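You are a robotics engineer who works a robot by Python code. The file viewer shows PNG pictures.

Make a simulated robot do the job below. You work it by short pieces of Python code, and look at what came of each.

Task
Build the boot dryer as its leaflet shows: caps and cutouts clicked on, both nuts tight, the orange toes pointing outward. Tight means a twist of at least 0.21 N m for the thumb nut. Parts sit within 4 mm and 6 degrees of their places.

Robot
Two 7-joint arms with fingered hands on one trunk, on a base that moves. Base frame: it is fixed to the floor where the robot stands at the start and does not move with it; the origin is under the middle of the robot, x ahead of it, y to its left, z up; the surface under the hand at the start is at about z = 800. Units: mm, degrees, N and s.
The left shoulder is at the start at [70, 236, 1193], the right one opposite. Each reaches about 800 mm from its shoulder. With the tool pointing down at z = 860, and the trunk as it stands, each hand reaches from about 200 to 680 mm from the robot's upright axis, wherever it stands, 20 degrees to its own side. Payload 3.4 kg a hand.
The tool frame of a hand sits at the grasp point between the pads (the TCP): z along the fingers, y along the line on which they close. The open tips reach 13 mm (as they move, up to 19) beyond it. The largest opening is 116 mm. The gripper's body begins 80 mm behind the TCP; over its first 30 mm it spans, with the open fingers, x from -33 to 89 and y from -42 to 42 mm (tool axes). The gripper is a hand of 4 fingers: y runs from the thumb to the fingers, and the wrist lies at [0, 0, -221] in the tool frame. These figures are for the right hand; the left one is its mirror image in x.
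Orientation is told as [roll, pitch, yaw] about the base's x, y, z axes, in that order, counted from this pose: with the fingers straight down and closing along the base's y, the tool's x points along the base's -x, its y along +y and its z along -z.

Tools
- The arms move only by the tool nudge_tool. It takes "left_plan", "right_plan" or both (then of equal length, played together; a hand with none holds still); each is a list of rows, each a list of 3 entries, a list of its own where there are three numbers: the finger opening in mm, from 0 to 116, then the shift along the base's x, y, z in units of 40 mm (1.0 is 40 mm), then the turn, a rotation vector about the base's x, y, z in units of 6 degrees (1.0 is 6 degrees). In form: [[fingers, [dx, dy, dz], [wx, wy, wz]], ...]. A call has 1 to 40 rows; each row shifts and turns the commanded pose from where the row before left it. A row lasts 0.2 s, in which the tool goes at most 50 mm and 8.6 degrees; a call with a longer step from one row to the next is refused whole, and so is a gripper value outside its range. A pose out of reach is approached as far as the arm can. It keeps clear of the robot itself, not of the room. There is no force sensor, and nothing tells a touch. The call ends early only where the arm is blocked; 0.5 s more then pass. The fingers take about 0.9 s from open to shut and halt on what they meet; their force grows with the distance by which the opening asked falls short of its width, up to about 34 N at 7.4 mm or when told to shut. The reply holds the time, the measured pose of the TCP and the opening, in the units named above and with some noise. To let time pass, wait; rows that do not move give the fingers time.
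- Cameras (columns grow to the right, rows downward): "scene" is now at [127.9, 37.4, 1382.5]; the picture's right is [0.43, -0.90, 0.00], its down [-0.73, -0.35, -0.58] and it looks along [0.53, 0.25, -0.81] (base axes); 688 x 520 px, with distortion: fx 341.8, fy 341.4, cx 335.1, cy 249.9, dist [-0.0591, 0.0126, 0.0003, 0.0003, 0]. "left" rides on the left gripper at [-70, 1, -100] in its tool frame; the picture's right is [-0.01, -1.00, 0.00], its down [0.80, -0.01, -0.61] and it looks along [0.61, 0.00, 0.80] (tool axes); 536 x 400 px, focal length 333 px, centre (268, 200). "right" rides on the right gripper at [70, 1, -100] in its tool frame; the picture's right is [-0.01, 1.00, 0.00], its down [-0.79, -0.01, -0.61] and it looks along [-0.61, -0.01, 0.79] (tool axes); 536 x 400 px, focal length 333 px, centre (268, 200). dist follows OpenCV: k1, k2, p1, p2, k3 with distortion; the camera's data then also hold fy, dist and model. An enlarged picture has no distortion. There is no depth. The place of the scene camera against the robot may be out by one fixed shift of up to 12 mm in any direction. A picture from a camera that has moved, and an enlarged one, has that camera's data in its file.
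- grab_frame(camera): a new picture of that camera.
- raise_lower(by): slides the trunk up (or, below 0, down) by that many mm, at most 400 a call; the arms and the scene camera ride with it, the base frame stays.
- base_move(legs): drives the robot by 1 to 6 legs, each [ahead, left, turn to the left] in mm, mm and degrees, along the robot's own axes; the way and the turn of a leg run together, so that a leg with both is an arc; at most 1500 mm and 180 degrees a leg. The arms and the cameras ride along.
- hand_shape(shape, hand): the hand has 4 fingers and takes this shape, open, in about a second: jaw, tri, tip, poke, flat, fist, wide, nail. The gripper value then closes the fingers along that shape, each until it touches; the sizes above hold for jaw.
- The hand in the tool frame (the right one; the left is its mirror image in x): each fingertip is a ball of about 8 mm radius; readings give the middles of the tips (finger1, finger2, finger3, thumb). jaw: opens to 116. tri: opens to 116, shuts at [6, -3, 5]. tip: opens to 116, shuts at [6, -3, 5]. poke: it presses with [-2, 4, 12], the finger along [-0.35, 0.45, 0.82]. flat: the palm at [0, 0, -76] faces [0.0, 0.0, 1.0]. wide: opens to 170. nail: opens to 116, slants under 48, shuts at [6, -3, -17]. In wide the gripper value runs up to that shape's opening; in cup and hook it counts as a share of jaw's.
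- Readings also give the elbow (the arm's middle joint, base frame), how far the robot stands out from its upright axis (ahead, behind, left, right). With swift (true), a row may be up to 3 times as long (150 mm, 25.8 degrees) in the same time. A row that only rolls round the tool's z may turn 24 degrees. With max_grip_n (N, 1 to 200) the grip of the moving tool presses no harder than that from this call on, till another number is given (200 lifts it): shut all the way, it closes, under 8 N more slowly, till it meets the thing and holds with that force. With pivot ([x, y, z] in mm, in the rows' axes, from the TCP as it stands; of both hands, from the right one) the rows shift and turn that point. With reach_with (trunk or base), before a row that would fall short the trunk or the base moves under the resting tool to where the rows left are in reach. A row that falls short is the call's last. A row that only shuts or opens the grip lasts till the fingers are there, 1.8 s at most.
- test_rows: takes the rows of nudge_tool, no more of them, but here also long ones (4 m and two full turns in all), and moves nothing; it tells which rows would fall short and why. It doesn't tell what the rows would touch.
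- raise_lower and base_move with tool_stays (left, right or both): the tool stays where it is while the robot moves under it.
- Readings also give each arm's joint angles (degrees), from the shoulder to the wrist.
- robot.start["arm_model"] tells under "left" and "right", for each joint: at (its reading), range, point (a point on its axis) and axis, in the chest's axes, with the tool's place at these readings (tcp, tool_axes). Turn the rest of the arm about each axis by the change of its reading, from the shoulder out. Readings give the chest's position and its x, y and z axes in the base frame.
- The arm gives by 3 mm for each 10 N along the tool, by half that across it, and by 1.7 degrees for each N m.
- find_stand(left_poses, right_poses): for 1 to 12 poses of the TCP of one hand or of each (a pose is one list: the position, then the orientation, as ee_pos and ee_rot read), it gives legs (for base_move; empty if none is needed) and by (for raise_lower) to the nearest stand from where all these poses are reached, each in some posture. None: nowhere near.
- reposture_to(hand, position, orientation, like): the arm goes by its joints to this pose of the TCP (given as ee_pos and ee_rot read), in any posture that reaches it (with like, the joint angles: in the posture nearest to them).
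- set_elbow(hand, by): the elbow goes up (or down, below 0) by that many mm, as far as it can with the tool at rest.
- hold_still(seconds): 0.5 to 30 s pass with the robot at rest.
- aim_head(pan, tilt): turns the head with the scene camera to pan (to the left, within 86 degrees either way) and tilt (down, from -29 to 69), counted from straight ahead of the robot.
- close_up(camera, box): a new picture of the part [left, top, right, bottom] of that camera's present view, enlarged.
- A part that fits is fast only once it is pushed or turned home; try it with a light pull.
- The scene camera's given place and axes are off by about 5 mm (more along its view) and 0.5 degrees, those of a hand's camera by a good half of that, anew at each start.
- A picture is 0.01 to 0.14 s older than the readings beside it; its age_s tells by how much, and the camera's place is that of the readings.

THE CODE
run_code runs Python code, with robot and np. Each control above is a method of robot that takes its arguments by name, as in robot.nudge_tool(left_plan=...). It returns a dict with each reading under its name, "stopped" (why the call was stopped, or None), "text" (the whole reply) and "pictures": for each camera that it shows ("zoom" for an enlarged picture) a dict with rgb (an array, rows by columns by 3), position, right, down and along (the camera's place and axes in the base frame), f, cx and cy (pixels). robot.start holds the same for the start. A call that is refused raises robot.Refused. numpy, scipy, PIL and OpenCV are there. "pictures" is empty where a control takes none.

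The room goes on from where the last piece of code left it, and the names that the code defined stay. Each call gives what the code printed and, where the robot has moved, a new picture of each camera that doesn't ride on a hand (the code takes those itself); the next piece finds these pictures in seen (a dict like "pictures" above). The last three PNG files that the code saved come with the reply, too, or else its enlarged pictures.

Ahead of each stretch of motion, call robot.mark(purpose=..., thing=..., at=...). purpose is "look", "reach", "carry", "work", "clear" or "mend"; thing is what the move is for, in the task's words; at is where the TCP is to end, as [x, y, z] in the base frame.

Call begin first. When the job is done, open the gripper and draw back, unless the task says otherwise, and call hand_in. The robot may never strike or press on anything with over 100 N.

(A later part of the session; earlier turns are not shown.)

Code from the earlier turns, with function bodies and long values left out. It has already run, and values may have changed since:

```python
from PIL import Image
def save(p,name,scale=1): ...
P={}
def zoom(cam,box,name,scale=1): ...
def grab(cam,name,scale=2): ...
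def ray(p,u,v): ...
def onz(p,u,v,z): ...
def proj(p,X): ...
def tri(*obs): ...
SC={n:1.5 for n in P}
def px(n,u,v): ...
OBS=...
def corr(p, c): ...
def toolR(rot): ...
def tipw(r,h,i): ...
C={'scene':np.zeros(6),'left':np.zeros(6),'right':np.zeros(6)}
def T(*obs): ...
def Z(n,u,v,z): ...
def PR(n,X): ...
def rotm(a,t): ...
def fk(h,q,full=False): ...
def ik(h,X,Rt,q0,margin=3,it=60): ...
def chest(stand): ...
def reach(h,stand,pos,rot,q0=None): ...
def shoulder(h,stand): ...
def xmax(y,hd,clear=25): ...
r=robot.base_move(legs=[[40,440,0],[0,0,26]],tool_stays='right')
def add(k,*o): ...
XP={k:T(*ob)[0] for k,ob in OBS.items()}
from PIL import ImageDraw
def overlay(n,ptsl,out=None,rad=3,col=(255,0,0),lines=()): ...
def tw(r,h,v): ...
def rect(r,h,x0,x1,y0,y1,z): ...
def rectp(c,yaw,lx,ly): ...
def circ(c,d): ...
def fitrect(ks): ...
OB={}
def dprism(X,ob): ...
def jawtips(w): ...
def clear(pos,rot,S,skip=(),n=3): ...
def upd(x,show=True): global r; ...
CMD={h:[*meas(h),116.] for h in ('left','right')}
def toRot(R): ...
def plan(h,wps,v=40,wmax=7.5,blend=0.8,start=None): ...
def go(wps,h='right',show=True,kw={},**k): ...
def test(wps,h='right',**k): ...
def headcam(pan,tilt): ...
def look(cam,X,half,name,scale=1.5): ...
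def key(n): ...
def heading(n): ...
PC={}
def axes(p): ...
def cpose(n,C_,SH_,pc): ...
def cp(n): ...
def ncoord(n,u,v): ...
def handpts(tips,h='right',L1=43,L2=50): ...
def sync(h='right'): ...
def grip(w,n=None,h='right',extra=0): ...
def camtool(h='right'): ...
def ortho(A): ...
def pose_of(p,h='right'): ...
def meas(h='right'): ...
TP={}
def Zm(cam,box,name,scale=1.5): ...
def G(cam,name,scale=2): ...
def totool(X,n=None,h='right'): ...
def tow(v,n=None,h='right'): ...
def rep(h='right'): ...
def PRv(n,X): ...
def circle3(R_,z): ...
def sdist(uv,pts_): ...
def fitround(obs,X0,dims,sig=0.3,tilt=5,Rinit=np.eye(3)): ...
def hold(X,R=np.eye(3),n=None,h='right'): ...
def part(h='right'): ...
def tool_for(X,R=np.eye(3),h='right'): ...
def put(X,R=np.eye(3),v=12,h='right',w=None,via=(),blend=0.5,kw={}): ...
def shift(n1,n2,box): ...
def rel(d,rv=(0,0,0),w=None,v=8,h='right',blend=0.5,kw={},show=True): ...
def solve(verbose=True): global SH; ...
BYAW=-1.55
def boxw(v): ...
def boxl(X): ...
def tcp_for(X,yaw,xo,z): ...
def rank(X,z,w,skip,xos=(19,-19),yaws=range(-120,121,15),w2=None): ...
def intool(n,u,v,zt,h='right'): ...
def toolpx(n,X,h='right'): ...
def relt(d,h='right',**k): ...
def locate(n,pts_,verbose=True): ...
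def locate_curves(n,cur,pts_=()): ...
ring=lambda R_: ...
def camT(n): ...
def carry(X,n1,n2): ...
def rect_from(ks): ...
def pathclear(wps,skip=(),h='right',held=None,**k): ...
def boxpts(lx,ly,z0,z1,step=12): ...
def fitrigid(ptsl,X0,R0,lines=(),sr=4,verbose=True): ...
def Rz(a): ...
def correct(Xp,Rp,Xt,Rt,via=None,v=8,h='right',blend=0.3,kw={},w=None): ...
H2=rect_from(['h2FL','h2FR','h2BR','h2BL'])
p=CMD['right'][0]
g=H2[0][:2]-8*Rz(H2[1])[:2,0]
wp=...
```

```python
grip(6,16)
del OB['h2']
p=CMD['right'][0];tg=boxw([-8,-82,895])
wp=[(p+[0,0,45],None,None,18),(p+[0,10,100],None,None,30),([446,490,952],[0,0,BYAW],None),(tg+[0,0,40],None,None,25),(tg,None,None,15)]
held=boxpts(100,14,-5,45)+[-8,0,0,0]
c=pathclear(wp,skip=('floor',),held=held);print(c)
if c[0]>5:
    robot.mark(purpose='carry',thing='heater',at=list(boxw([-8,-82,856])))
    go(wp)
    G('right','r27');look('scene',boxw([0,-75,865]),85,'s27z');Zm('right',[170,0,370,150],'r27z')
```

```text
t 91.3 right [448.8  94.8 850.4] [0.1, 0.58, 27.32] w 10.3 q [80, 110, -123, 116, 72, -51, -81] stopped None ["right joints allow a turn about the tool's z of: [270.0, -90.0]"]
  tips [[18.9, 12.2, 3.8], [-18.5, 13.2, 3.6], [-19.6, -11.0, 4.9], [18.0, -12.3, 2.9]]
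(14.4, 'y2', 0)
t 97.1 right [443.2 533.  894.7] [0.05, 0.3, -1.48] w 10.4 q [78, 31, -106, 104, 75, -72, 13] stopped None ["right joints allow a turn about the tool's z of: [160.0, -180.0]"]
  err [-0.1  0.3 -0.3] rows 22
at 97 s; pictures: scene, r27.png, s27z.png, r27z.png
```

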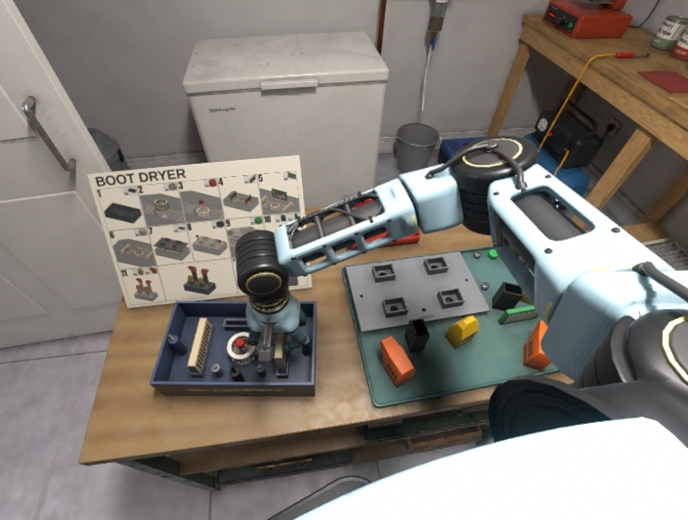

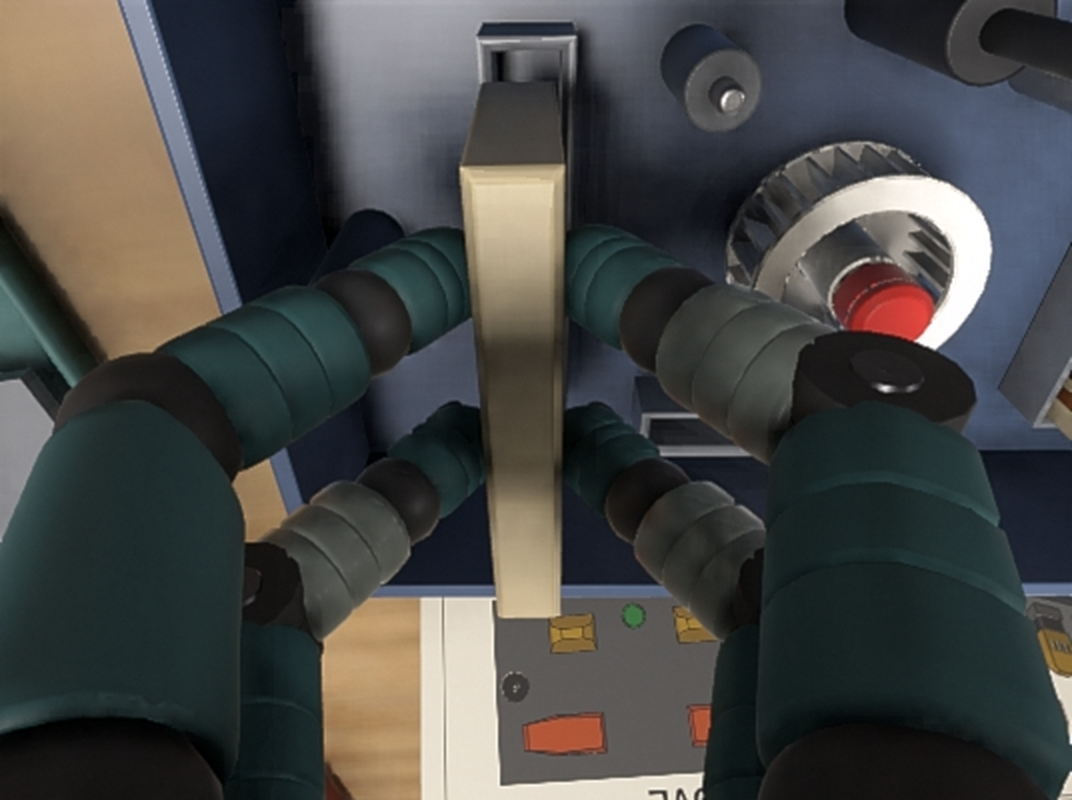

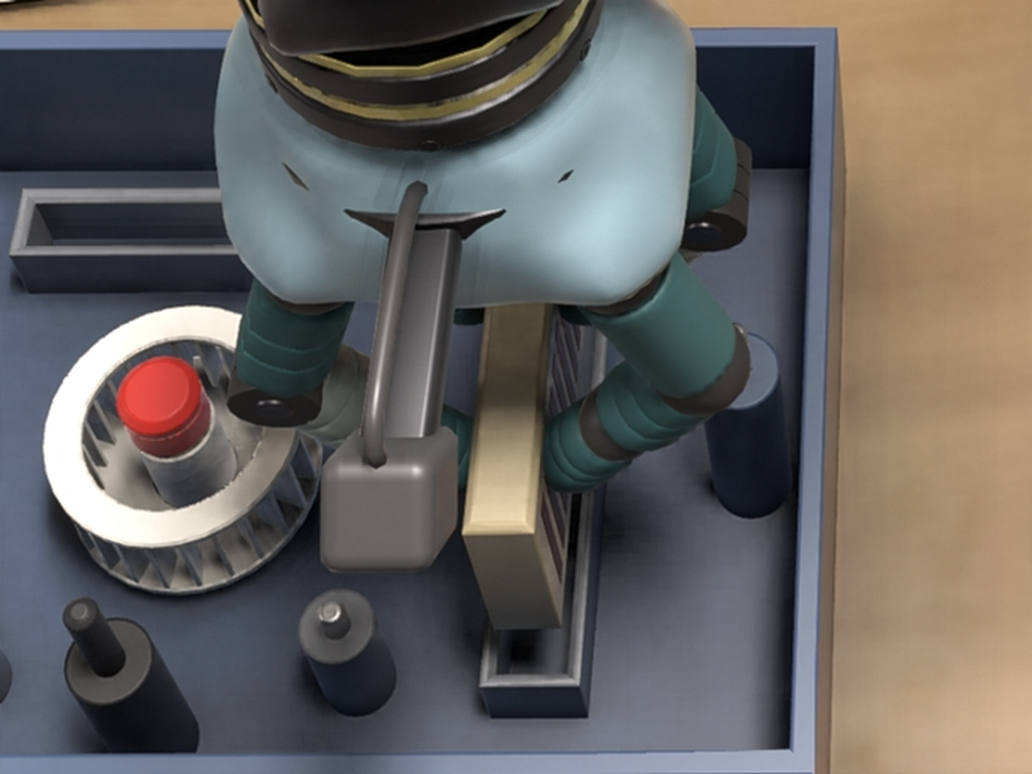

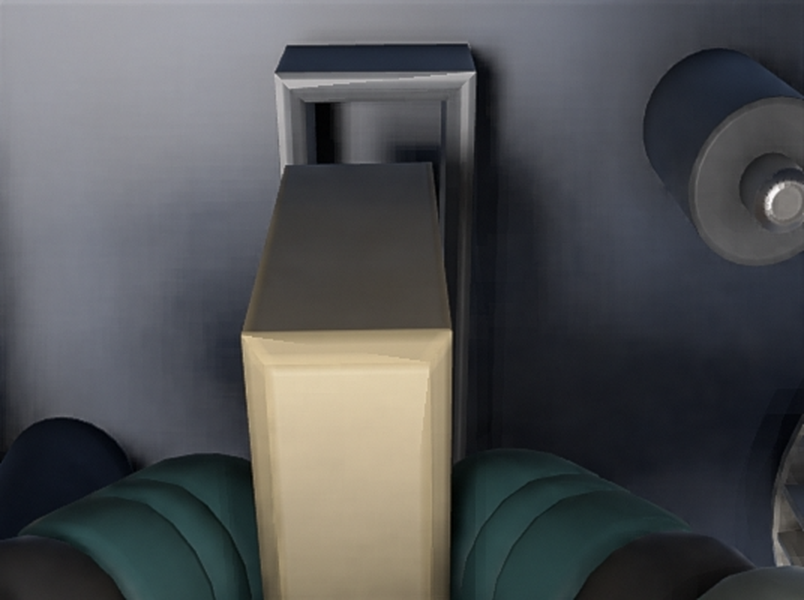

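```python
for k,(u,v) in {'pinCR':(331,611),'pinS':(80,612),'slotR_FL':(479,686),'slotR_FR':(581,686),'slotF_FL':(10,256),'slotF_BL':(23,188),'boxBR':(836,29),'redon':(159,392),'h2A':(463,532),'h2B':(534,532),'h2C':(494,629),'h2D':(561,628)}.items(): add(k,('s27z',u,v))
for k,(u,v) in {'slotF_FR':(640,413),'slotF_BR':(640,458)}.items(): add(k,('r27',u,v))
OBS['slotF_BR'].pop()
for k,(u,v) in {'h2A':(452,329),'h2B':(241,334),'h2C':(432,162),'h2D':(286,165),'slotR_FR':(275,72),'slotR_FL':(476,71),'pinCR':(783,202)}.items(): add(k,('r27z',u,v))
solve(False);print([(k,boxl(XP[k])) for k in ('h2A','h2B','h2C','h2D','slotR_FL','slotR_FR','slotR_BR','slotR_BL')]);print(PC[key('r27')],PC[key('s27z')])
pl_=[('r27z',(-50,-7,-1),(241,334)),('r27z',(-50,7,-1),(452,329)),('r27z',(-50,-7,-50),(286,165)),('r27z',(-50,7,-50),(432,162)),('r27',(50,-7,-1),(497,617)),('r27',(50,7,-1),(561,616)),
('s27z',(-50,7,-1),(463,532)),('s27z',(-50,-7,-1),(534,532)),('s27z',(-50,7,-50),(494,629)),('s27z',(-50,-7,-50),(561,628))]
Xh,Rh=fitrigid(pl_,tow([-8,0,-6]),Rz(BYAW));print(boxl(Xh),boxl(Xh+Rh@[-50,0,-50]),boxl(Xh+Rh@[50,0,-50]))
ys=np.mean([boxl(XP[k]) for k in ('slotR_FL','slotR_FR','slotR_BR','slotR_BL')],0);print(ys)
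correct(Xh,Rh,boxw([ys[0],ys[1],878]),Rz(BYAW),via=9,v=4)
look('scene',boxw([0,-75,865]),85,'s28z');Zm('right',[170,0,370,150],'r28z');print(shift('r27z','r28z',[230,310,470,400]))
```

```text
[('h2A', array([-48. , -76. , 902.3])), ('h2B', array([-47.8, -90.1, 902.3])), ('h2C', array([-48.4, -76.1, 852.6])), ('h2D', array([-48.2, -90.2, 852.7])), ('slotR_FL', array([-53.4, -71.2, 833.2])), ('slotR_FR', array([-53.3, -92.4, 832.8])), ('slotR_BR', array([ 53.6, -92.1, 833. ])), ('slotR_BL', array([ 53.4, -71. , 833.1]))]
[-0.6  0.4 -0.5  0.   0.  -0.1] [ 0.1  0.  -0.2  0.   0.  -0. ]
pos [453.39, 532.14, 903.06] rot vs nominal [-0.12, 0.56, 0.8] sd [0.11, 0.14, 0.3, 0.14, 0.12, 0.16] res [0, -1, 0, 1, 0, 0, 0, 0, 1, 0, -1, 0, -1, 1, 0, 0, -1, -1, 0, -1]
[  2.  -82.3 903.1] [-48.5 -83.2 853.6] [ 51.5 -81.8 852.6]
[  0.1 -81.7 833. ]
t 98.7 right [441.8 532.3 868.9] [-0.01, -0.13, -2.02] w 10.3 q [77, 30, -108, 102, 72, -68, 14] stopped None ["right joints allow a turn about the tool's z of: [210.0, -190.0]"]
  err [ 0.2 -1.3 -1. ] rows 6
((-1, 0), 0.99)
at 99 s; pictures: scene, s28z.png, r28z.png
```

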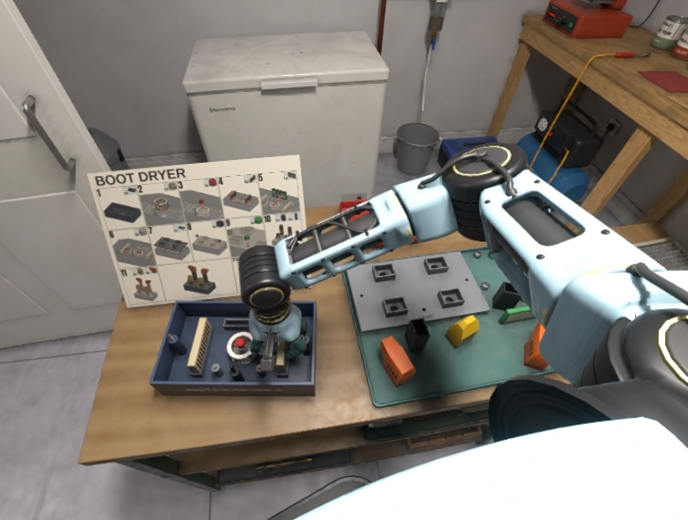

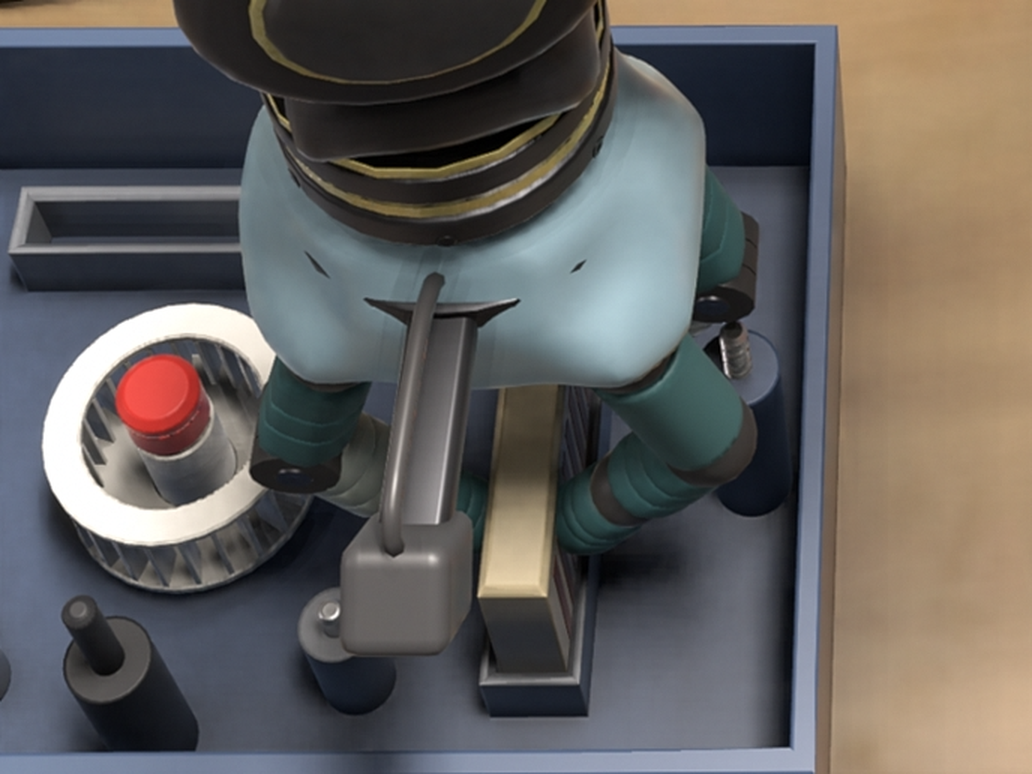

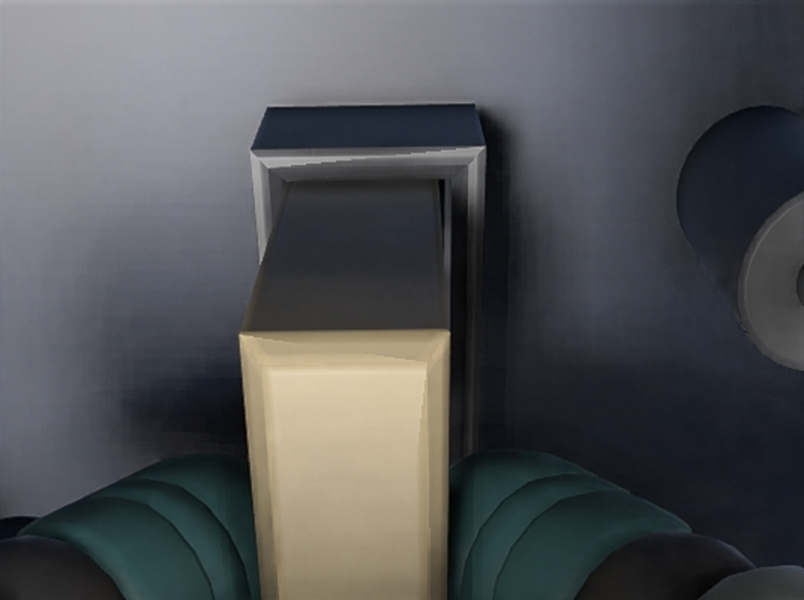

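```python
rel([0,0.4,-17],v=5,blend=0.3)
look('scene',boxw([0,-75,850]),85,'s29z')
overlay('s29z',[XP[k] for k in ('pinCR','pinS','slotR_FL','slotR_FR')],lines=[[boxw([x,-81.7+y,z]) for x,y in ((-50,-7),(-50,7),(50,7),(50,-7),(-50,-7))] for z in (862.5,)])
OB['heatR']=(rectp(boxw([0,-82,0]),BYAW,100,14),813,863.5)
for k,ks in {'sh1':['sh1FL','sh1FR','sh1BR','sh1BL'],'sh2':['sh2FL','sh2FR','sh2BR','sh2BL'],'t1':['t1d','t1c','t1b','t1a']}.items():
    c,a,lx,ly=rect_from(ks);OB[k]=(rectp(c,a,40 if lx>ly else 27.3,27.3 if lx>ly else 40),807,c[2]+.5)
print(XP['fBL'],XP['fBR'])
FC=(XP['fBL']+XP['fBR'])/2-5*Rz(7.7)[:,0];print(FC)
best=[]
for yaw in (-82.3,97.7):
  for s in range(-26,27,2):
    for z in (857,854):
      g=FC[:2]+s*Rz(7.7)[:2,1]
      c=clear([*g,z],[0,0,yaw],handpts(jawtips(16)),skip=('filt',),n=2);best.append((c[0][0],yaw,s,z,c))
for b in sorted(best,reverse=True)[:8]: print(b)
```

```text
t 100.0 right [443.3 533.9 857.5] [-0.43, -0.03, -2.0] w 10.1 q [75, 28, -108, 99, 72, -68, 13] stopped None ["right joints allow a turn about the tool's z of: [210.0, -190.0]"]
  err [ 1.7 -0.1  4.7] rows 5
[509.   71.5 855.7] [520.9 -16.6 857.3]
[510.   26.8 856.5]
(-4.1, 97.7, 14, 857, [(-4.1, 'sh1'), (-1.1, 'o2')])
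(-4.1, -82.3, 14, 857, [(-4.1, 'sh1'), (-1.1, 'o2')])
(-4.2, 97.7, 16, 857, [(-4.2, 'sh1'), (-1.7, 'o2')])
(-4.2, 97.7, -22, 857, [(-4.2, 'sh1'), (-2.9, 't1')])
(-4.2, -82.3, 16, 857, [(-4.2, 'sh1'), (-1.7, 'o2')])
(-4.2, -82.3, -22, 857, [(-4.2, 'sh1'), (-2.9, 't1')])
(-4.5, 97.7, -24, 857, [(-4.5, 't1'), (-2.4, 'sh1')])
(-4.5, 97.7, -24, 854, [(-4.5, 't1'), (-3.6, 'sh1')])
at 100 s; pictures: scene, s29z.png
```

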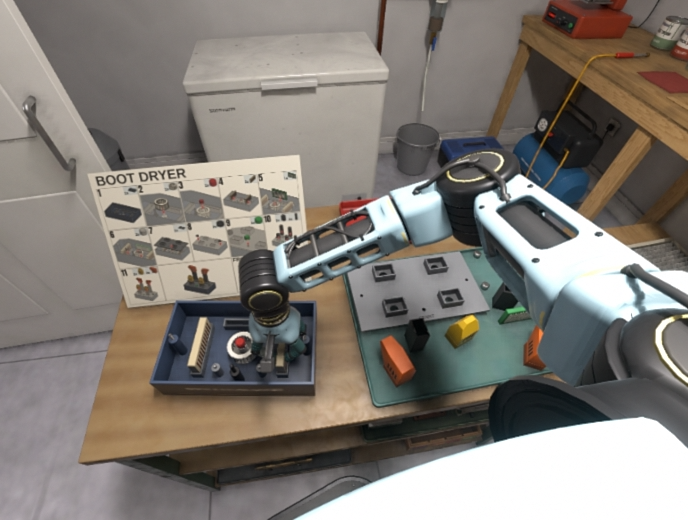

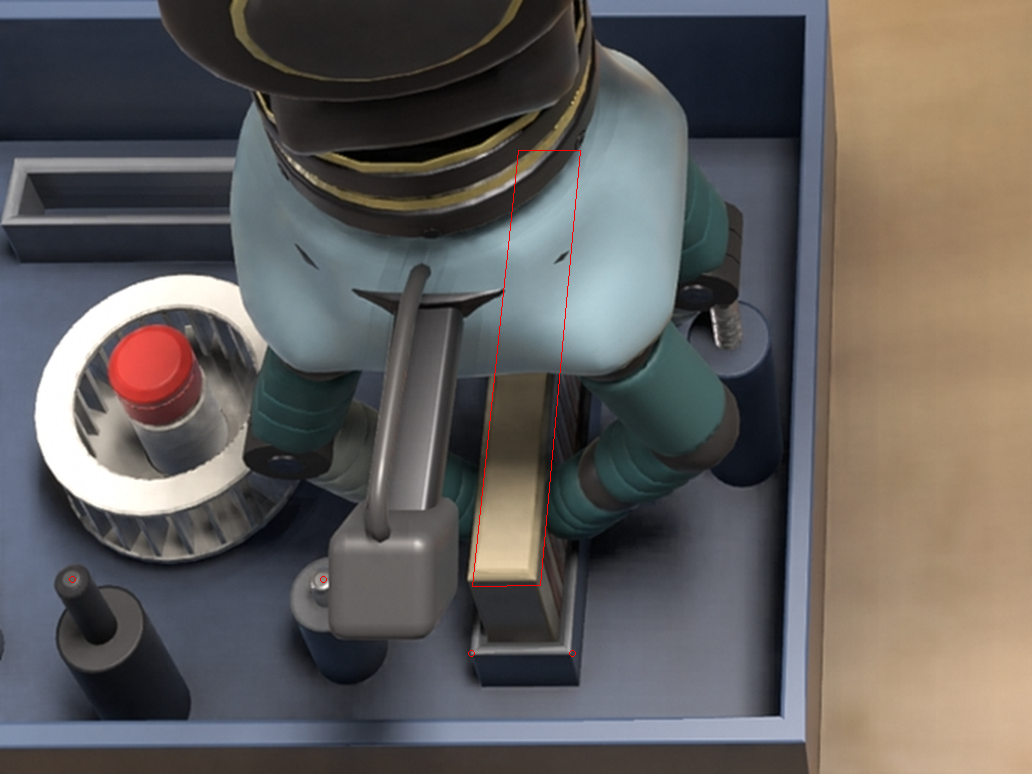

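```python
look('scene',boxw([5,-120,885]),30,'s29y');G('right','r29')
p,R=meas();print(clear(p,toRot(R),handpts(r['right_fingertips']),skip=('heatR',)),r['right_fingertips'])
overlay('s29y',[XP['studR'],XP['postR']])
```

```text
[(1.9, 'studR'), (5.8, 'postR'), (11.8, 'slotR')] [[18.9, 12.2, 3.8], [-19.2, 11.5, 3.9], [-18.5, -11.1, 4.8], [18.0, -12.3, 2.9]]
at 100 s; pictures: r29.png, s29y.png
```

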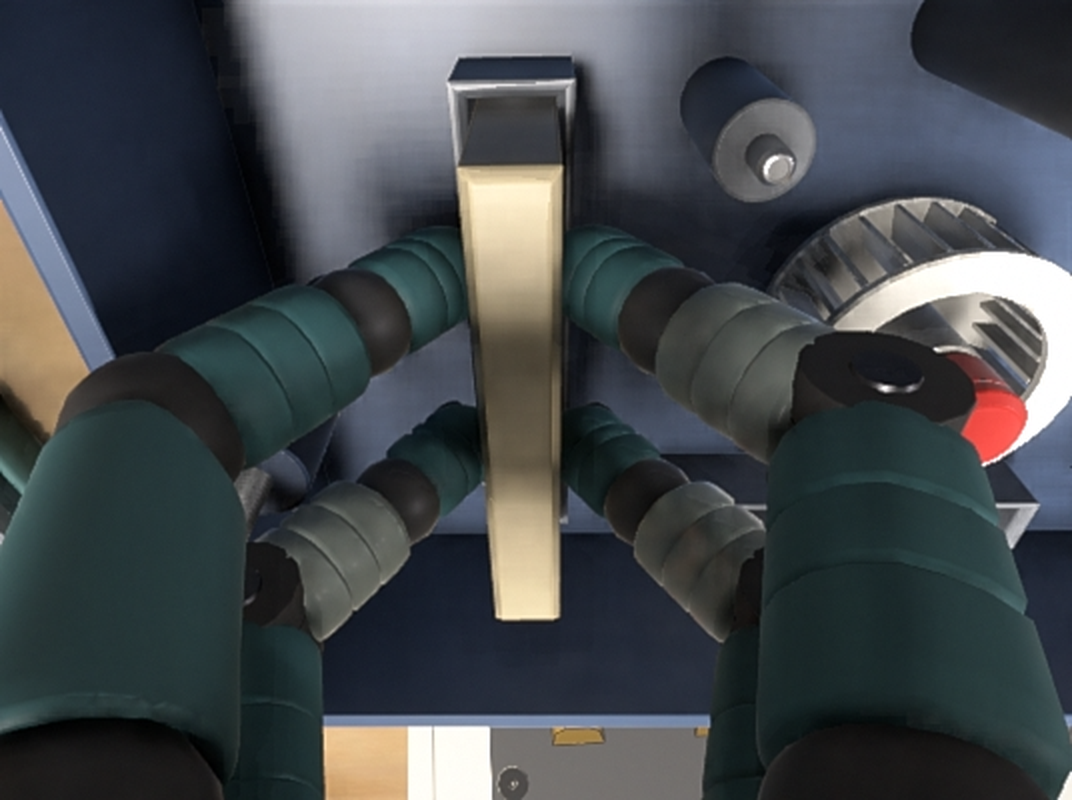

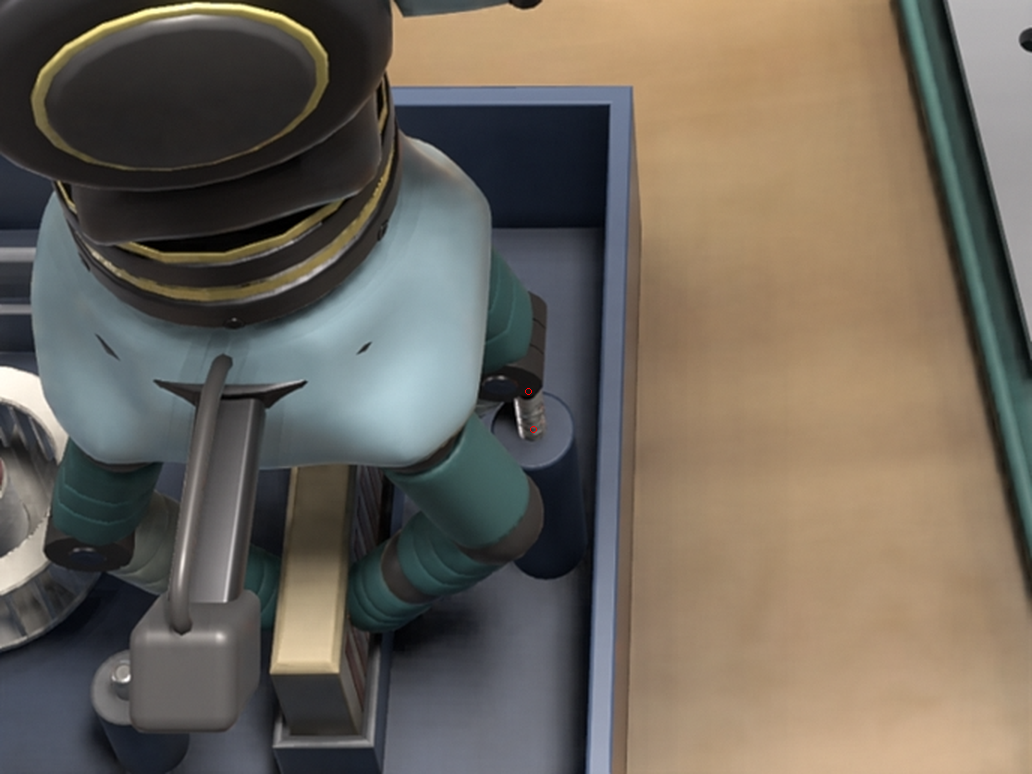

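```python
def hull(Q):
    from scipy.spatial import ConvexHull
    Q=np.array(Q,float);return Q[ConvexHull(Q).vertices]
print(Z('r_a',446,153,866),Z('r_a',358,113,866),Z('s_right',419,326,866),Z('s_right',477,373,866))
o2c=np.array([401.8,34.6]);e1=Rz(-22.3)[:2,0];e2=Rz(-22.3)[:2,1]
OB['o2']=(hull([o2c+a*e1+b*e2 for a,b in ((0,17.5),(0,-17.5),(47,17.5),(47,-17.5),(77,11.5),(77,-11.5))]),807,867.5)
def Rg(yaw,roll,lean):
    R=toolR([0,0,yaw]);return Rz(7.7)@rotm([0,1,0],np.radians(-roll))@rotm([1,0,0],np.radians(lean))@Rz(-7.7)@R
def handpts2(w,h='right'):
    S=handpts(jawtips(w),h);S=S[~((np.abs(S[:,0])==38)&(S[:,3]==10))];return S
res=[]
S14=handpts2(15)
for s in range(-24,25,2):
  for dy in (-12,-6,0,6,12):
    for roll in (-10,-5,0,5,10):
      for lean in (0,):
        R=Rg(-82.3+dy,roll,lean);g=np.array([*(FC[:2]+s*Rz(7.7)[:2,1]),851])-5*R[:,2]
        c=clear(g,toRot(R),handpts2(15+abs(dy)*0.66),skip=('filt','heatL','heatR'),n=3);res.append((c[0][0],s,dy,roll,c))
for b in sorted(res,reverse=True)[:12]: print(b)
print([b for b in sorted(res,reverse=True) if b[2]==0 and b[3]==0][:3])
```

```text
[476.6  14.3 866. ] [468.4  -5.7 866. ] [476.4  16.3 866. ] [468.1  -4.2 866. ]
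(-0.2, 4, 12, 10, [(-0.2, 'sh1'), (0.7, 'o2'), (9.5, 't1')])
(-1.0, 2, 12, 10, [(-1.0, 'sh1'), (1.4, 'o2'), (7.6, 't1')])
(-1.0, -20, -12, 10, [(-1.0, 'o2'), (-0.9, 't1'), (0.0, 'sh1')])
(-1.2, 6, 12, 10, [(-1.2, 'sh1'), (0.1, 'o2'), (11.5, 't1')])
(-1.6, -20, -12, 5, [(-1.6, 'sh1'), (-0.6, 't1'), (2.2, 'o2')])
(-1.7, 6, 6, 10, [(-1.7, 'o2'), (-1.4, 'sh1'), (14.2, 't1')])
(-1.8, -22, -12, 0, [(-1.8, 'y1t'), (-0.8, 'sh1'), (2.4, 't1')])
(-1.9, 0, 12, 10, [(-1.9, 'sh1'), (0.1, 'o2'), (5.6, 't1')])
(-2.1, 10, 6, 5, [(-2.1, 'sh1'), (-1.5, 'o2'), (19.9, 't1')])
(-2.1, -18, -12, 10, [(-2.1, 'o2'), (-1.7, 'sh1'), (1.0, 't1')])
(-2.3, 20, -6, 10, [(-2.3, 'sh1'), (-1.8, 'o2'), (29.9, 'lid')])
(-2.3, 4, 6, 10, [(-2.3, 'sh1'), (-1.2, 'o2'), (12.2, 't1')])
[(-3.8, 14, 0, 0, [(-3.8, 'sh1'), (-0.9, 'o2'), (25.1, 'y1t')]), (-4.0, 16, 0, 0, [(-4.0, 'sh1'), (-0.4, 'o2'), (26.9, 'y1')]), (-4.0, -22, 0, 0, [(-4.0, 'sh1'), (-2.7, 't1'), (-0.4, 'o2')])]
at 100 s; pictures: none, as the robot has not moved
```

```python
def intoolx(n,u,v,xt,h='right'):
    p,R=TP[n][h];q=corr(P[n],C[h]);o,d=ray(q,*px(n,u,v));o=R.T@(o-p);d=R.T@d;return o+d*(xt-o[0])/d[0]
print('knuckle',intoolx('r26',941,379,28.6),intoolx('r23',894,370,28.6),'dip',intoolx('r26',718,318,19),intoolx('r23',668,318,19))
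def sph(n,S,out,h='right'):
    im=Image.fromarray(P[n]['rgb']);s=SC[n];im=im.resize((int(im.width*s),int(im.height*s)),Image.LANCZOS);d=ImageDraw.Draw(im)
    p,R=TP[n][h];q=corr(P[n],C[h])
    for x in S:
        X=p+R@x[:3];dep=(X-q['position'])@q['along']
        if dep<30: continue
        u,v=toolpx(n,x[:3],h);rr=x[3]/dep*q['f']*s;d.ellipse([u-rr,v-rr,u+rr,v+rr],outline=(255,0,0))
    im.save(out+'.png')
S=handpts(jawtips(26));S=S[:56][1::2];print(S[:7]);sph('r26',S,'sph')
from scipy.optimize import differential_evolution
keys_=['sh1','o2','t1','y1','y1t','lid','y2','y2t','sFR']
def clr(g,R,S):
    X=g+S[:,:3]@R.T;return sorted((round(float((dprism(X,OB[k])-S[:,3]).min()),1),k) for k in keys_)[:3]
res=[]
for lean in (-30,-20,-10,10,20,30,40):
  for s in range(-24,27,3):
    for dy in (-6,0,6):
      for roll in (0,5,10):
        R=Rg(-82.3+dy,roll,lean);zc=851-19*abs(np.sin(np.radians(lean)));g=np.array([*(FC[:2]+s*Rz(7.7)[:2,1]),zc])-5*R[:,2]
        c=clr(g,R,handpts2(15+abs(dy)*0.66));res.append((c[0][0],lean,s,dy,roll,c))
for b in sorted(res,reverse=True)[:8]: print(b)
```

```text
knuckle [ 28.6  44.2 -40.2] [ 28.6  40.1 -38.6] dip [ 19.   29.1 -11.1] [ 19.   21.8 -11. ]
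[[ 19.   44.1 -39.4   9.5]
 [ 19.   40.2 -32.    9.2]
 [ 19.   36.4 -24.6   9. ]
 [ 19.   32.5 -17.2   8.8]
 [ 19.   28.7  -9.8   8.5]
 [ 19.   24.8  -2.4   8.2]
 [ 19.   21.    5.    8. ]]
(-3.0, -10, 15, -6, 10, [(-3.0, 'sh1'), (-2.7, 'o2'), (28.6, 'lid')])
(-3.0, -10, -24, -6, 10, [(-3.0, 'o2'), (-2.7, 'sh1'), (3.1, 't1')])
(-3.5, -10, 3, 6, 10, [(-3.5, 'sh1'), (-2.5, 'o2'), (22.1, 't1')])
(-3.7, -10, 18, -6, 10, [(-3.7, 'sh1'), (-1.1, 'o2'), (26.5, 'lid')])
(-4.0, 10, 12, 6, 5, [(-4.0, 'o2'), (-2.6, 'sh1'), (5.2, 't1')])
(-4.0, 10, 9, 6, 5, [(-4.0, 'sh1'), (-2.6, 'o2'), (2.7, 't1')])
(-4.0, -10, 6, 6, 10, [(-4.0, 'o2'), (-2.2, 'sh1'), (24.8, 'y1')])
(-4.1, -10, 15, 0, 10, [(-4.1, 'sh1'), (-2.7, 'o2'), (27.5, 'lid')])
at 100 s; pictures: sph.png
```

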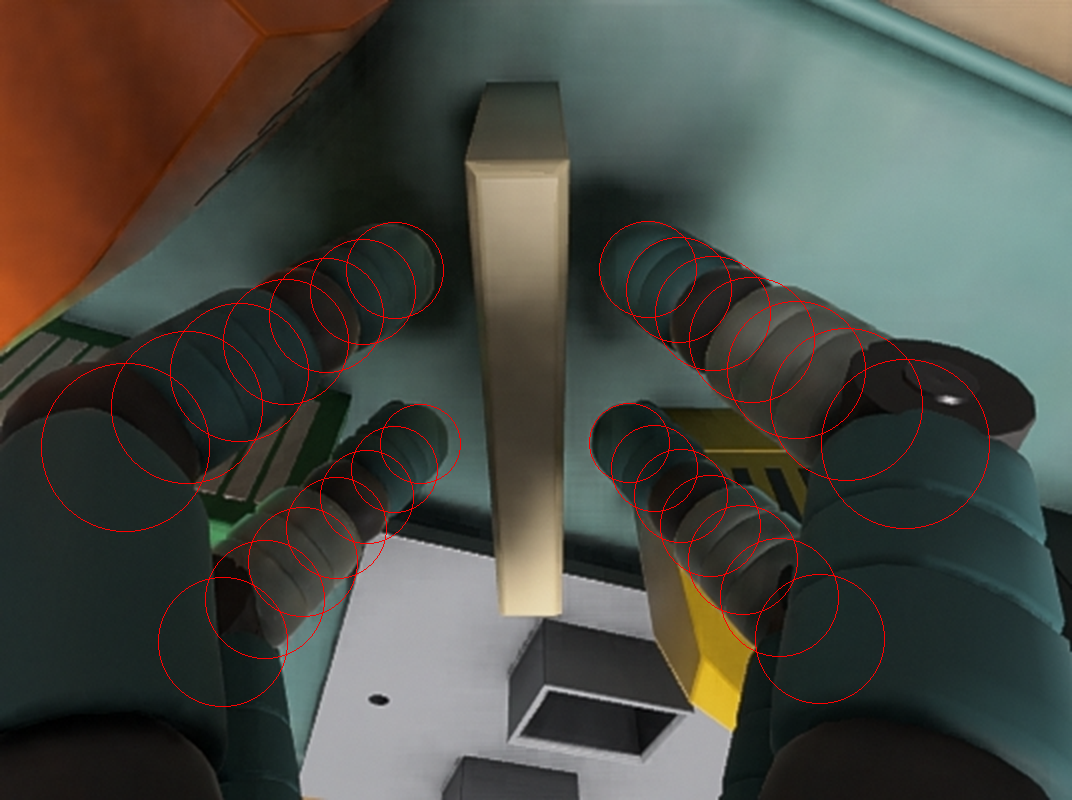

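```python
res=[]
for s in range(-24,27,2):
  for dy in range(-24,25,4):
    for roll in (0,5,10,15,20,25):
        R=Rg(-82.3+dy,roll,0);w=(26+4)/np.cos(np.radians(roll))/np.cos(np.radians(dy))-16+38*np.tan(np.radians(abs(dy)))
        zc=851.5-13*np.tan(np.radians(roll));g=np.array([*(FC[:2]+s*Rz(7.7)[:2,1]),zc])-5*R[:,2]
        c=clr(g,R,handpts2(w));res.append((c[0][0],s,dy,roll,round(float(w),1),c))
for b in sorted(res,reverse=True)[:10]: print(b)
# one pair at the left end
res=[]
for s in (30,34,38):
  for roll in (0,8,15,22):
    for lean in (0,15,25):
        R=Rg(-82.3,roll,lean);zc=851-13*np.tan(np.radians(roll));g=np.array([*(FC[:2]+s*Rz(7.7)[:2,1]),zc])-R@[-19,0,5]
        c=clr(g,R,handpts2(17));res.append((c[0][0],s,roll,lean,c))
for b in sorted(res,reverse=True)[:10]: print(b)
```

```text
(-0.5, -22, -16, 5, 26.2, [(-0.5, 't1'), (-0.0, 'o2'), (1.4, 'y1t')])
(-0.6, 4, 12, 10, 23.2, [(-0.6, 'o2'), (-0.6, 'sh1'), (9.5, 't1')])
(-1.0, -18, -20, 0, 29.8, [(-1.0, 'sh1'), (-0.7, 'o2'), (-0.4, 'y1t')])
(-1.0, -20, -16, 0, 26.1, [(-1.0, 'sh1'), (-1.0, 'y1t'), (2.2, 'o2')])
(-1.1, -20, -16, 5, 26.2, [(-1.1, 'o2'), (-0.1, 'sh1'), (1.4, 't1')])
(-1.2, -20, -20, 0, 29.8, [(-1.2, 'y1t'), (-0.1, 'o2'), (0.8, 'sh1')])
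(-1.4, -22, -12, 0, 22.7, [(-1.4, 'y1t'), (-0.8, 'sh1'), (2.4, 't1')])
(-1.5, 2, 12, 10, 23.2, [(-1.5, 'sh1'), (0.2, 'o2'), (7.6, 't1')])
(-1.7, -20, -12, 5, 22.9, [(-1.7, 'sh1'), (-0.8, 't1'), (2.1, 'o2')])
(-1.8, -22, -16, 0, 26.1, [(-1.8, 'y1t'), (0.7, 'sh1'), (3.1, 'o2')])
(7.1, 38, 22, 0, [(7.1, 'sh1'), (12.2, 'o2'), (22.0, 'lid')])
(5.2, 34, 22, 0, [(5.2, 'sh1'), (8.8, 'o2'), (22.0, 'lid')])
(3.8, 38, 15, 0, [(3.8, 'sh1'), (16.3, 'o2'), (21.6, 'lid')])
(3.4, 30, 22, 0, [(3.4, 'sh1'), (5.4, 'o2'), (22.0, 'lid')])
(2.6, 38, 22, 15, [(2.6, 'o2'), (4.2, 'sh1'), (28.4, 'lid')])
(1.9, 34, 15, 0, [(1.9, 'sh1'), (13.2, 'o2'), (21.6, 'lid')])
(1.0, 38, 15, 15, [(1.0, 'sh1'), (7.3, 'o2'), (28.1, 'lid')])
(0.8, 38, 8, 0, [(0.8, 'sh1'), (21.2, 'lid'), (21.7, 'o2')])
(0.1, 30, 15, 0, [(0.1, 'sh1'), (10.3, 'o2'), (21.6, 'lid')])
(-0.8, 34, 22, 15, [(-0.8, 'o2'), (2.4, 'sh1'), (30.8, 'lid')])
at 100 s; pictures: none, as the robot has not moved
```

```python
OB['filt']=(rectp(FC,7.7,10,90),807,856.5)
def fingers_dense(w):
    S=handpts2(w);F=[]
    for i in range(4):
        A=S[14*i+1:14*i+14:2];F.append(np.column_stack([np.interp(np.linspace(0,6,19),range(7),A[:,j]) for j in range(4)]))
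    return np.vstack(F+[S[0:56:2],S[56:]])
def pose_f(x):
    s,d,z,dy,roll,lean,w=x;R=Rg(-82.3+dy,roll,lean);g=np.array([*(FC[:2]+s*Rz(7.7)[:2,1]+d*Rz(7.7)[:2,0]),z])-5*R[:,2];return g,R,w
def cost(x,show=False):
    g,R,w=pose_f(x);S=fingers_dense(w);X=g+S[:,:3]@R.T
    c={k:float((dprism(X,OB[k])-S[:,3]).min()) for k in ('sh1','o2','t1','y1','y1t','filt')}
    tz=(g+np.array(jawtips(11))@R.T)[:,2].max()
    if show: print({k:round(v,1) for k,v in c.items()},'top tip',round(tz,1))
    return -min(c.values())+3*max(0,tz-852)
for b in ([(-6,14),(-4,4),(845,852),(0,20),(0,16),(-6,6),(12,34)],[(-24,-12),(-4,4),(845,852),(-22,0),(0,16),(-6,6),(12,34)]):
    s=differential_evolution(cost,b,maxiter=40,popsize=10,seed=1,tol=1e-3,polish=False);print(np.round(s.x,1),round(s.fun,2));cost(s.x,True)
    if b[0][0]==-6: XB=s.x
```

```text
[  4.   -0.  849.4  12.7  10.    2.   20.8] -0.38
{'sh1': 0.4, 'o2': 0.5, 't1': 5.5, 'y1': 21.5, 'y1t': 24.6, 'filt': 0.4} top tip 851.9
[-23.7  -1.6 850.6 -13.9   3.   -2.5  26. ] -1.25
{'sh1': 1.4, 'o2': 1.6, 't1': 1.7, 'y1': 5.4, 'y1t': 1.3, 'filt': 1.4} top tip 852.0
at 100 s; pictures: none, as the robot has not moved
```

```python
robot.mark(purpose='clear',thing='heater',at=list(boxw([-5,-82,920])))
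p=CMD['right'][0]
go([(p+[0,0,5],None,None,4),(p+[0,0,6],None,19,2)],blend=0.2,show=False)
XB=np.array([4,0,849.4,12.7,10,2,21.]);gF,RgF,wF=pose_f(XB)
p=CMD['right'][0]
wp=[(p+[3,2,50],None,19,18),([460,470,950],[0,0,-15],21),(gF+[0,25,85],RgF,21),(gF+[0,0,25],None,21,20)]
print(pathclear(wp,skip=('heatR',)))
robot.mark(purpose='reach',thing='filter',at=list(gF))
go(wp)
G('right','r30');look('scene',FC,90,'s30z');look('scene',boxw([0,0,850]),135,'s30box')
```

```text
(-0.8, 'studR', 0)
t 106.9 right [509.4  30.  877.6] [10.12, 0.17, -68.94] w 20.7 q [84, 115, -119, 105, 85, -45, -6] stopped None ["right joints allow a turn about the tool's z of: [180.0, -160.0]"]
  err [ 0.8 -0.4 -1.7] rows 22
at 107 s; pictures: scene, r30.png, s30z.png, s30box.png
```

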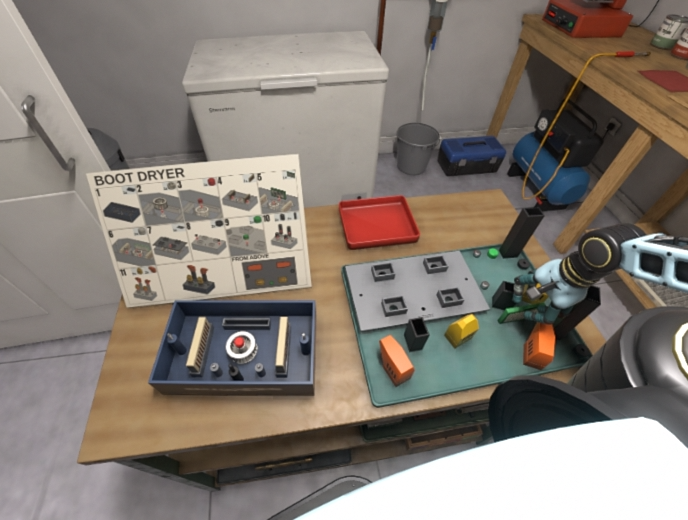

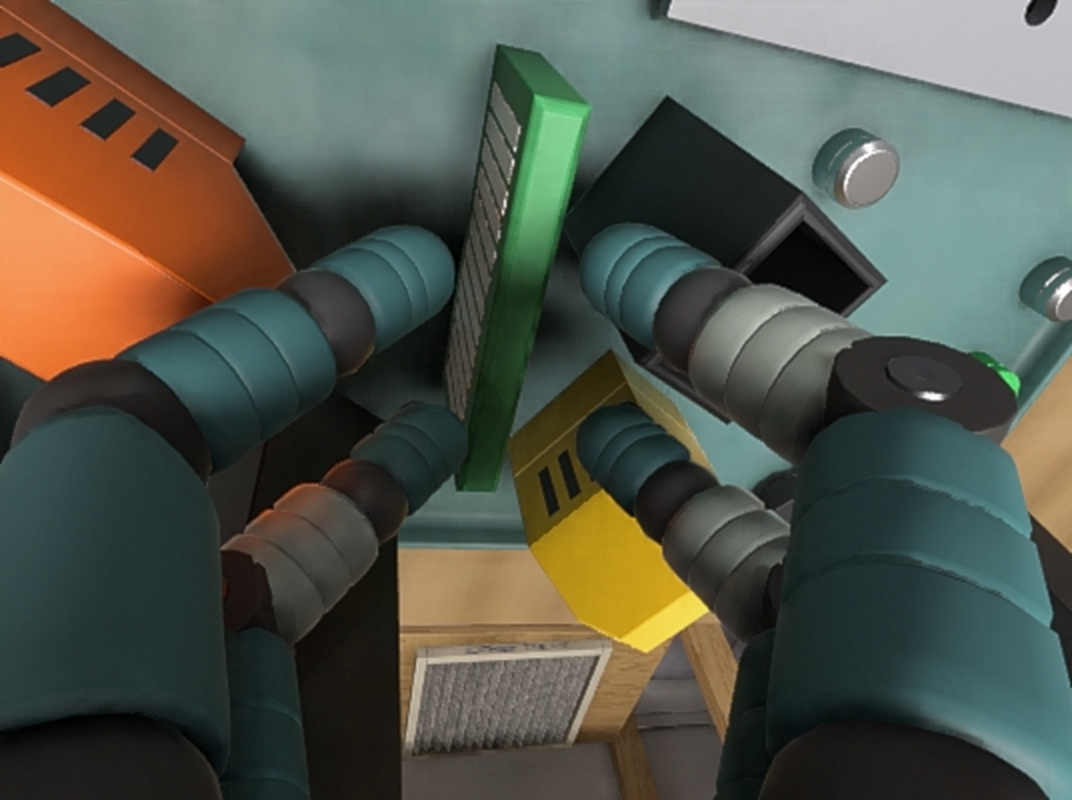

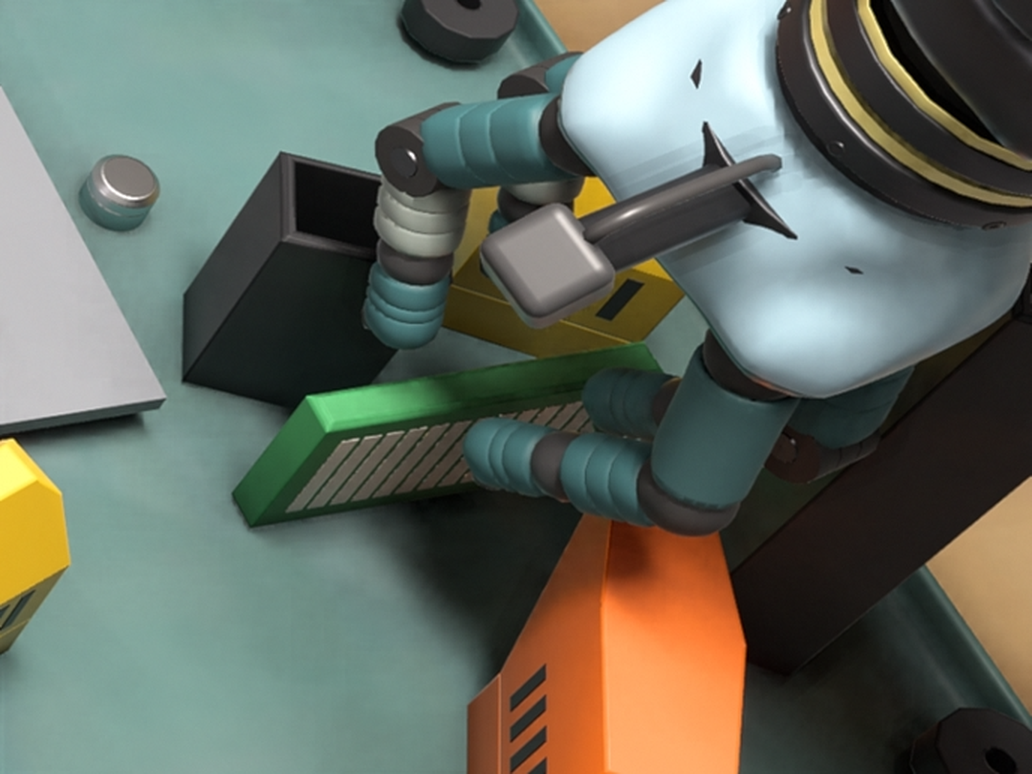

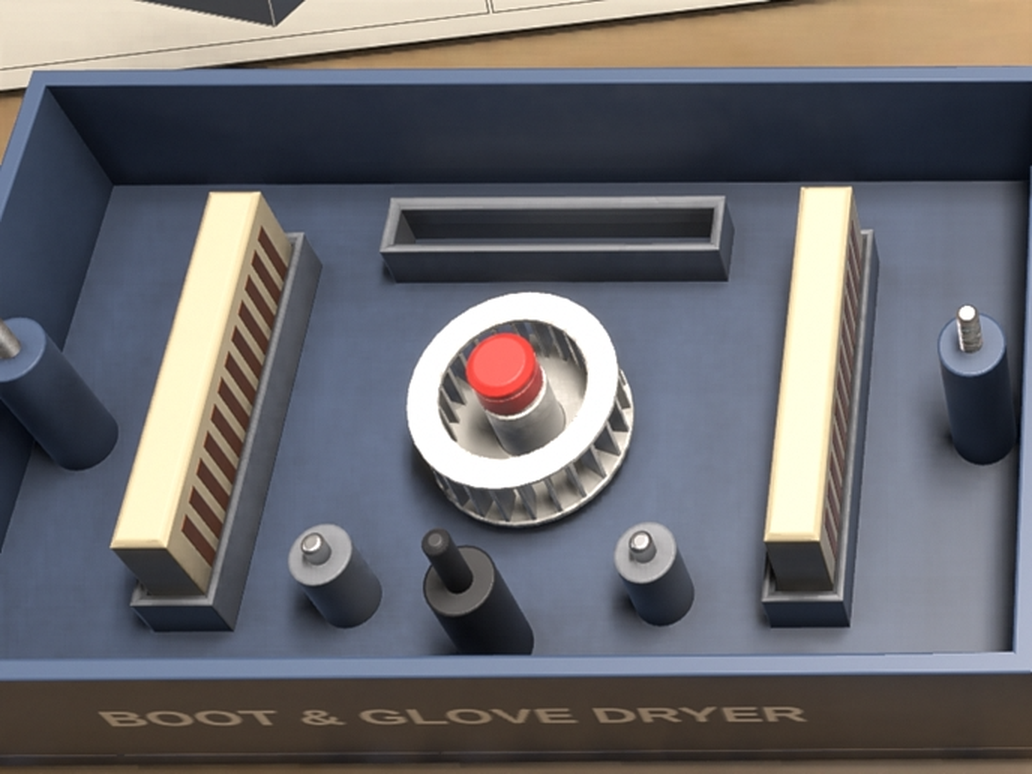

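```python
overlay('s30box',[XP[k] for k in ('pinCR','pinCL','pinS','studR','slotR_FL','slotR_FR','slotL_FL','slotL_FR','slotF_FL','slotF_BR','boxBL')],lines=[[boxw([x,yy+y,862.5]) for x,y in ((-50,-7),(-50,7),(50,7),(50,-7),(-50,-7))] for yy in (82.2,-81.7)])
for k,(u,v) in {'sh1FL':(804,193),'sh1BL':(887,281),'sh1BR':(727,421),'lidFR':(668,16),'fBL':(592,106),'cut2':(866,176),'fBR':(498,490),'fFL':(533,94),'fFL0':(497,44),'sh1FL0':(667,96)}.items(): add(k,('r30',u,v))
for k,(u,v) in {'sh1FL':(282,238),'sh1BL':(280,152),'lidFR':(167,400),'fBL':(307,396),'cut2':(126,178),'fBR':(643,342),'fFL':(326,432),'fFL0':(250,527),'sh1FL0':(183,381)}.items(): add(k,('s30z',u,v))
solve();print(PC[key('r30')],[(k,XP[k]) for k in ('fBL','fBR','fFL','fFL0','sh1FL','sh1FR')])
def truepose(n,h='right'):
    """tool pose from the localized hand camera"""
    q=cp(n);q0=corr(P[n],C[h]);p,R=TP[n][h]
    A=np.array([q['right'],q['down'],q['along']]).T;A0=np.array([q0['right'],q0['down'],q0['along']]).T;dR=A@A0.T
    return q['position']+dR@(p-q0['position']),dR@R
pt,Rt=truepose('r30');print(pt,toRot(Rt),gF,toRot(RgF))
```

```text
{'scene': [6.84, 4.51, -4.43, -0.18, 0.09, -0.25], 'left': [0.26, 0.0, 2.94, -0.02, -0.14, -0.17], 'right': [1.74, -0.83, 4.65, 0.21, 0.3, -0.17]} [-1.7 -3.3  0.8] 238.2
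outliers [('red', 'r11z', 3.4), ('t2BR', 'r0', 3.3), ('sBR_BR', 's2_tray2', 3.1), ('sBR_BL', 's_lid', 3.0), ('boxBR', 'z2', 3.0), ('t2FL', 'r0', 2.8), ('sFR_FL', 's2_tray2', 2.8), ('cut1', 'r11', 2.7)]
[-0.6  0.1  0.2 -0.1  0.   0. ] [('fBL', array([510.2,  71.6, 855.5])), ('fBR', array([522.8, -16.6, 855.9])), ('fFL', array([499.8,  70.3, 855.7])), ('fFL0', array([500.2,  70.3, 807.1])), ('sh1FL', array([543.4,  73.2, 874.1])), ('sh1FR', array([530.4,  36.2, 874.2]))]
[509.   29.7 877.5] [ 10.2   0.1 -69. ] [508.6  30.4 854.3] [ 10.2  -0.3 -69.4]
at 107 s; pictures: s30box.png
```

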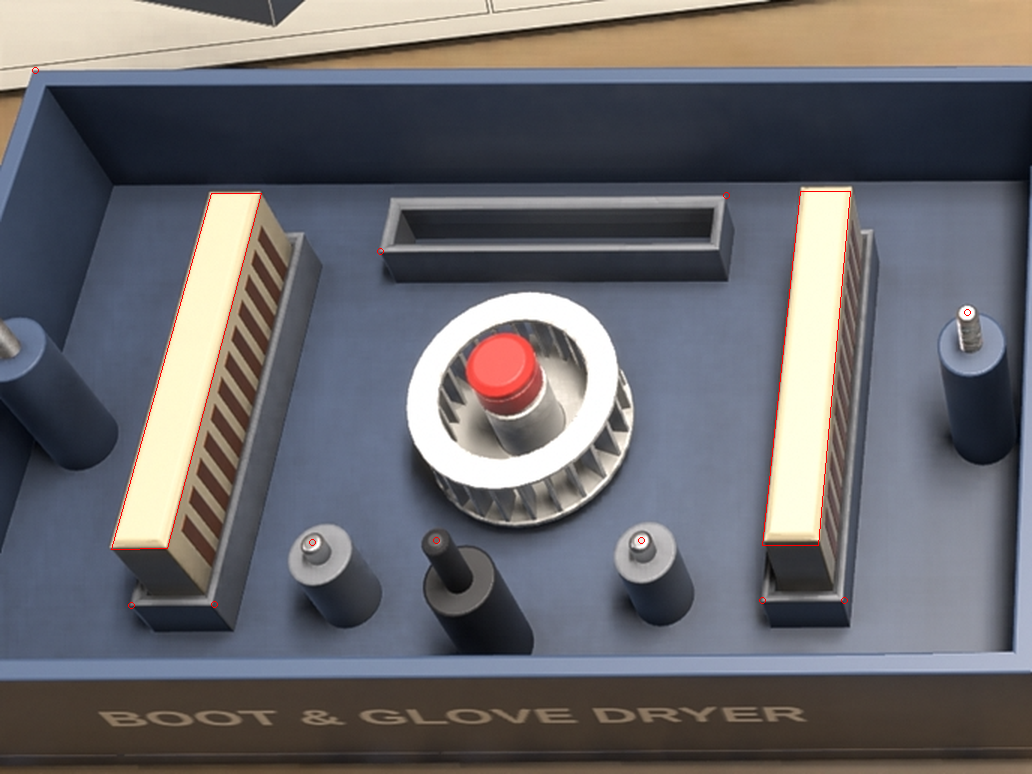

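```python
print('tips now',intool('r12z',247,368,5),intool('r12z',516,368,5))
tipoff=(intool('r12z',247,368,5)+intool('r12z',516,368,5))/2-[19,0,5];print(tipoff)
FC2=(XP['fFL']+XP['fBR'])/2;print(FC2-FC)
tgt=gF+[FC2[0]-FC[0],FC2[1]-FC[1],0]-Rt@[tipoff[0],tipoff[1],0]
d=tgt-pt;print(d)
p,R,_=CMD['right'];dR=RgF@Rt.T
go([(p+d+[0,0,12],dR@R,None,8),(p+d,None,None,4)],blend=0.3)
G('right','r31');look('scene',FC,90,'s31z')
print(shift('s30z','s31z',[180,150,330,380]),shift('s30z','s31z',[500,600,740,770]),shift('s30z','s31z',[230,390,400,530]),shift('s30z','s31z',[70,150,170,240]))
```

```text
tips now [ 18.4 -14.1   5. ] [18.2 13.1  5. ]
[-0.7 -0.5  0. ]
[ 1.3  0.1 -0.7]
[  1.2   1.7 -23.1]
t 108.4 right [509.3  31.2 854. ] [10.18, -0.46, -69.9] w 20.7 q [83, 112, -123, 102, 83, -40, -3] stopped None ["right joints allow a turn about the tool's z of: [180.0, -170.0]"]
  err [-0.6 -0.9 -2.2] rows 6
((-1, -7), 0.99) ((0, -5), 0.99) ((0, -5), 0.96) ((0, -6), 0.99)
at 108 s; pictures: scene, r31.png, s31z.png
```

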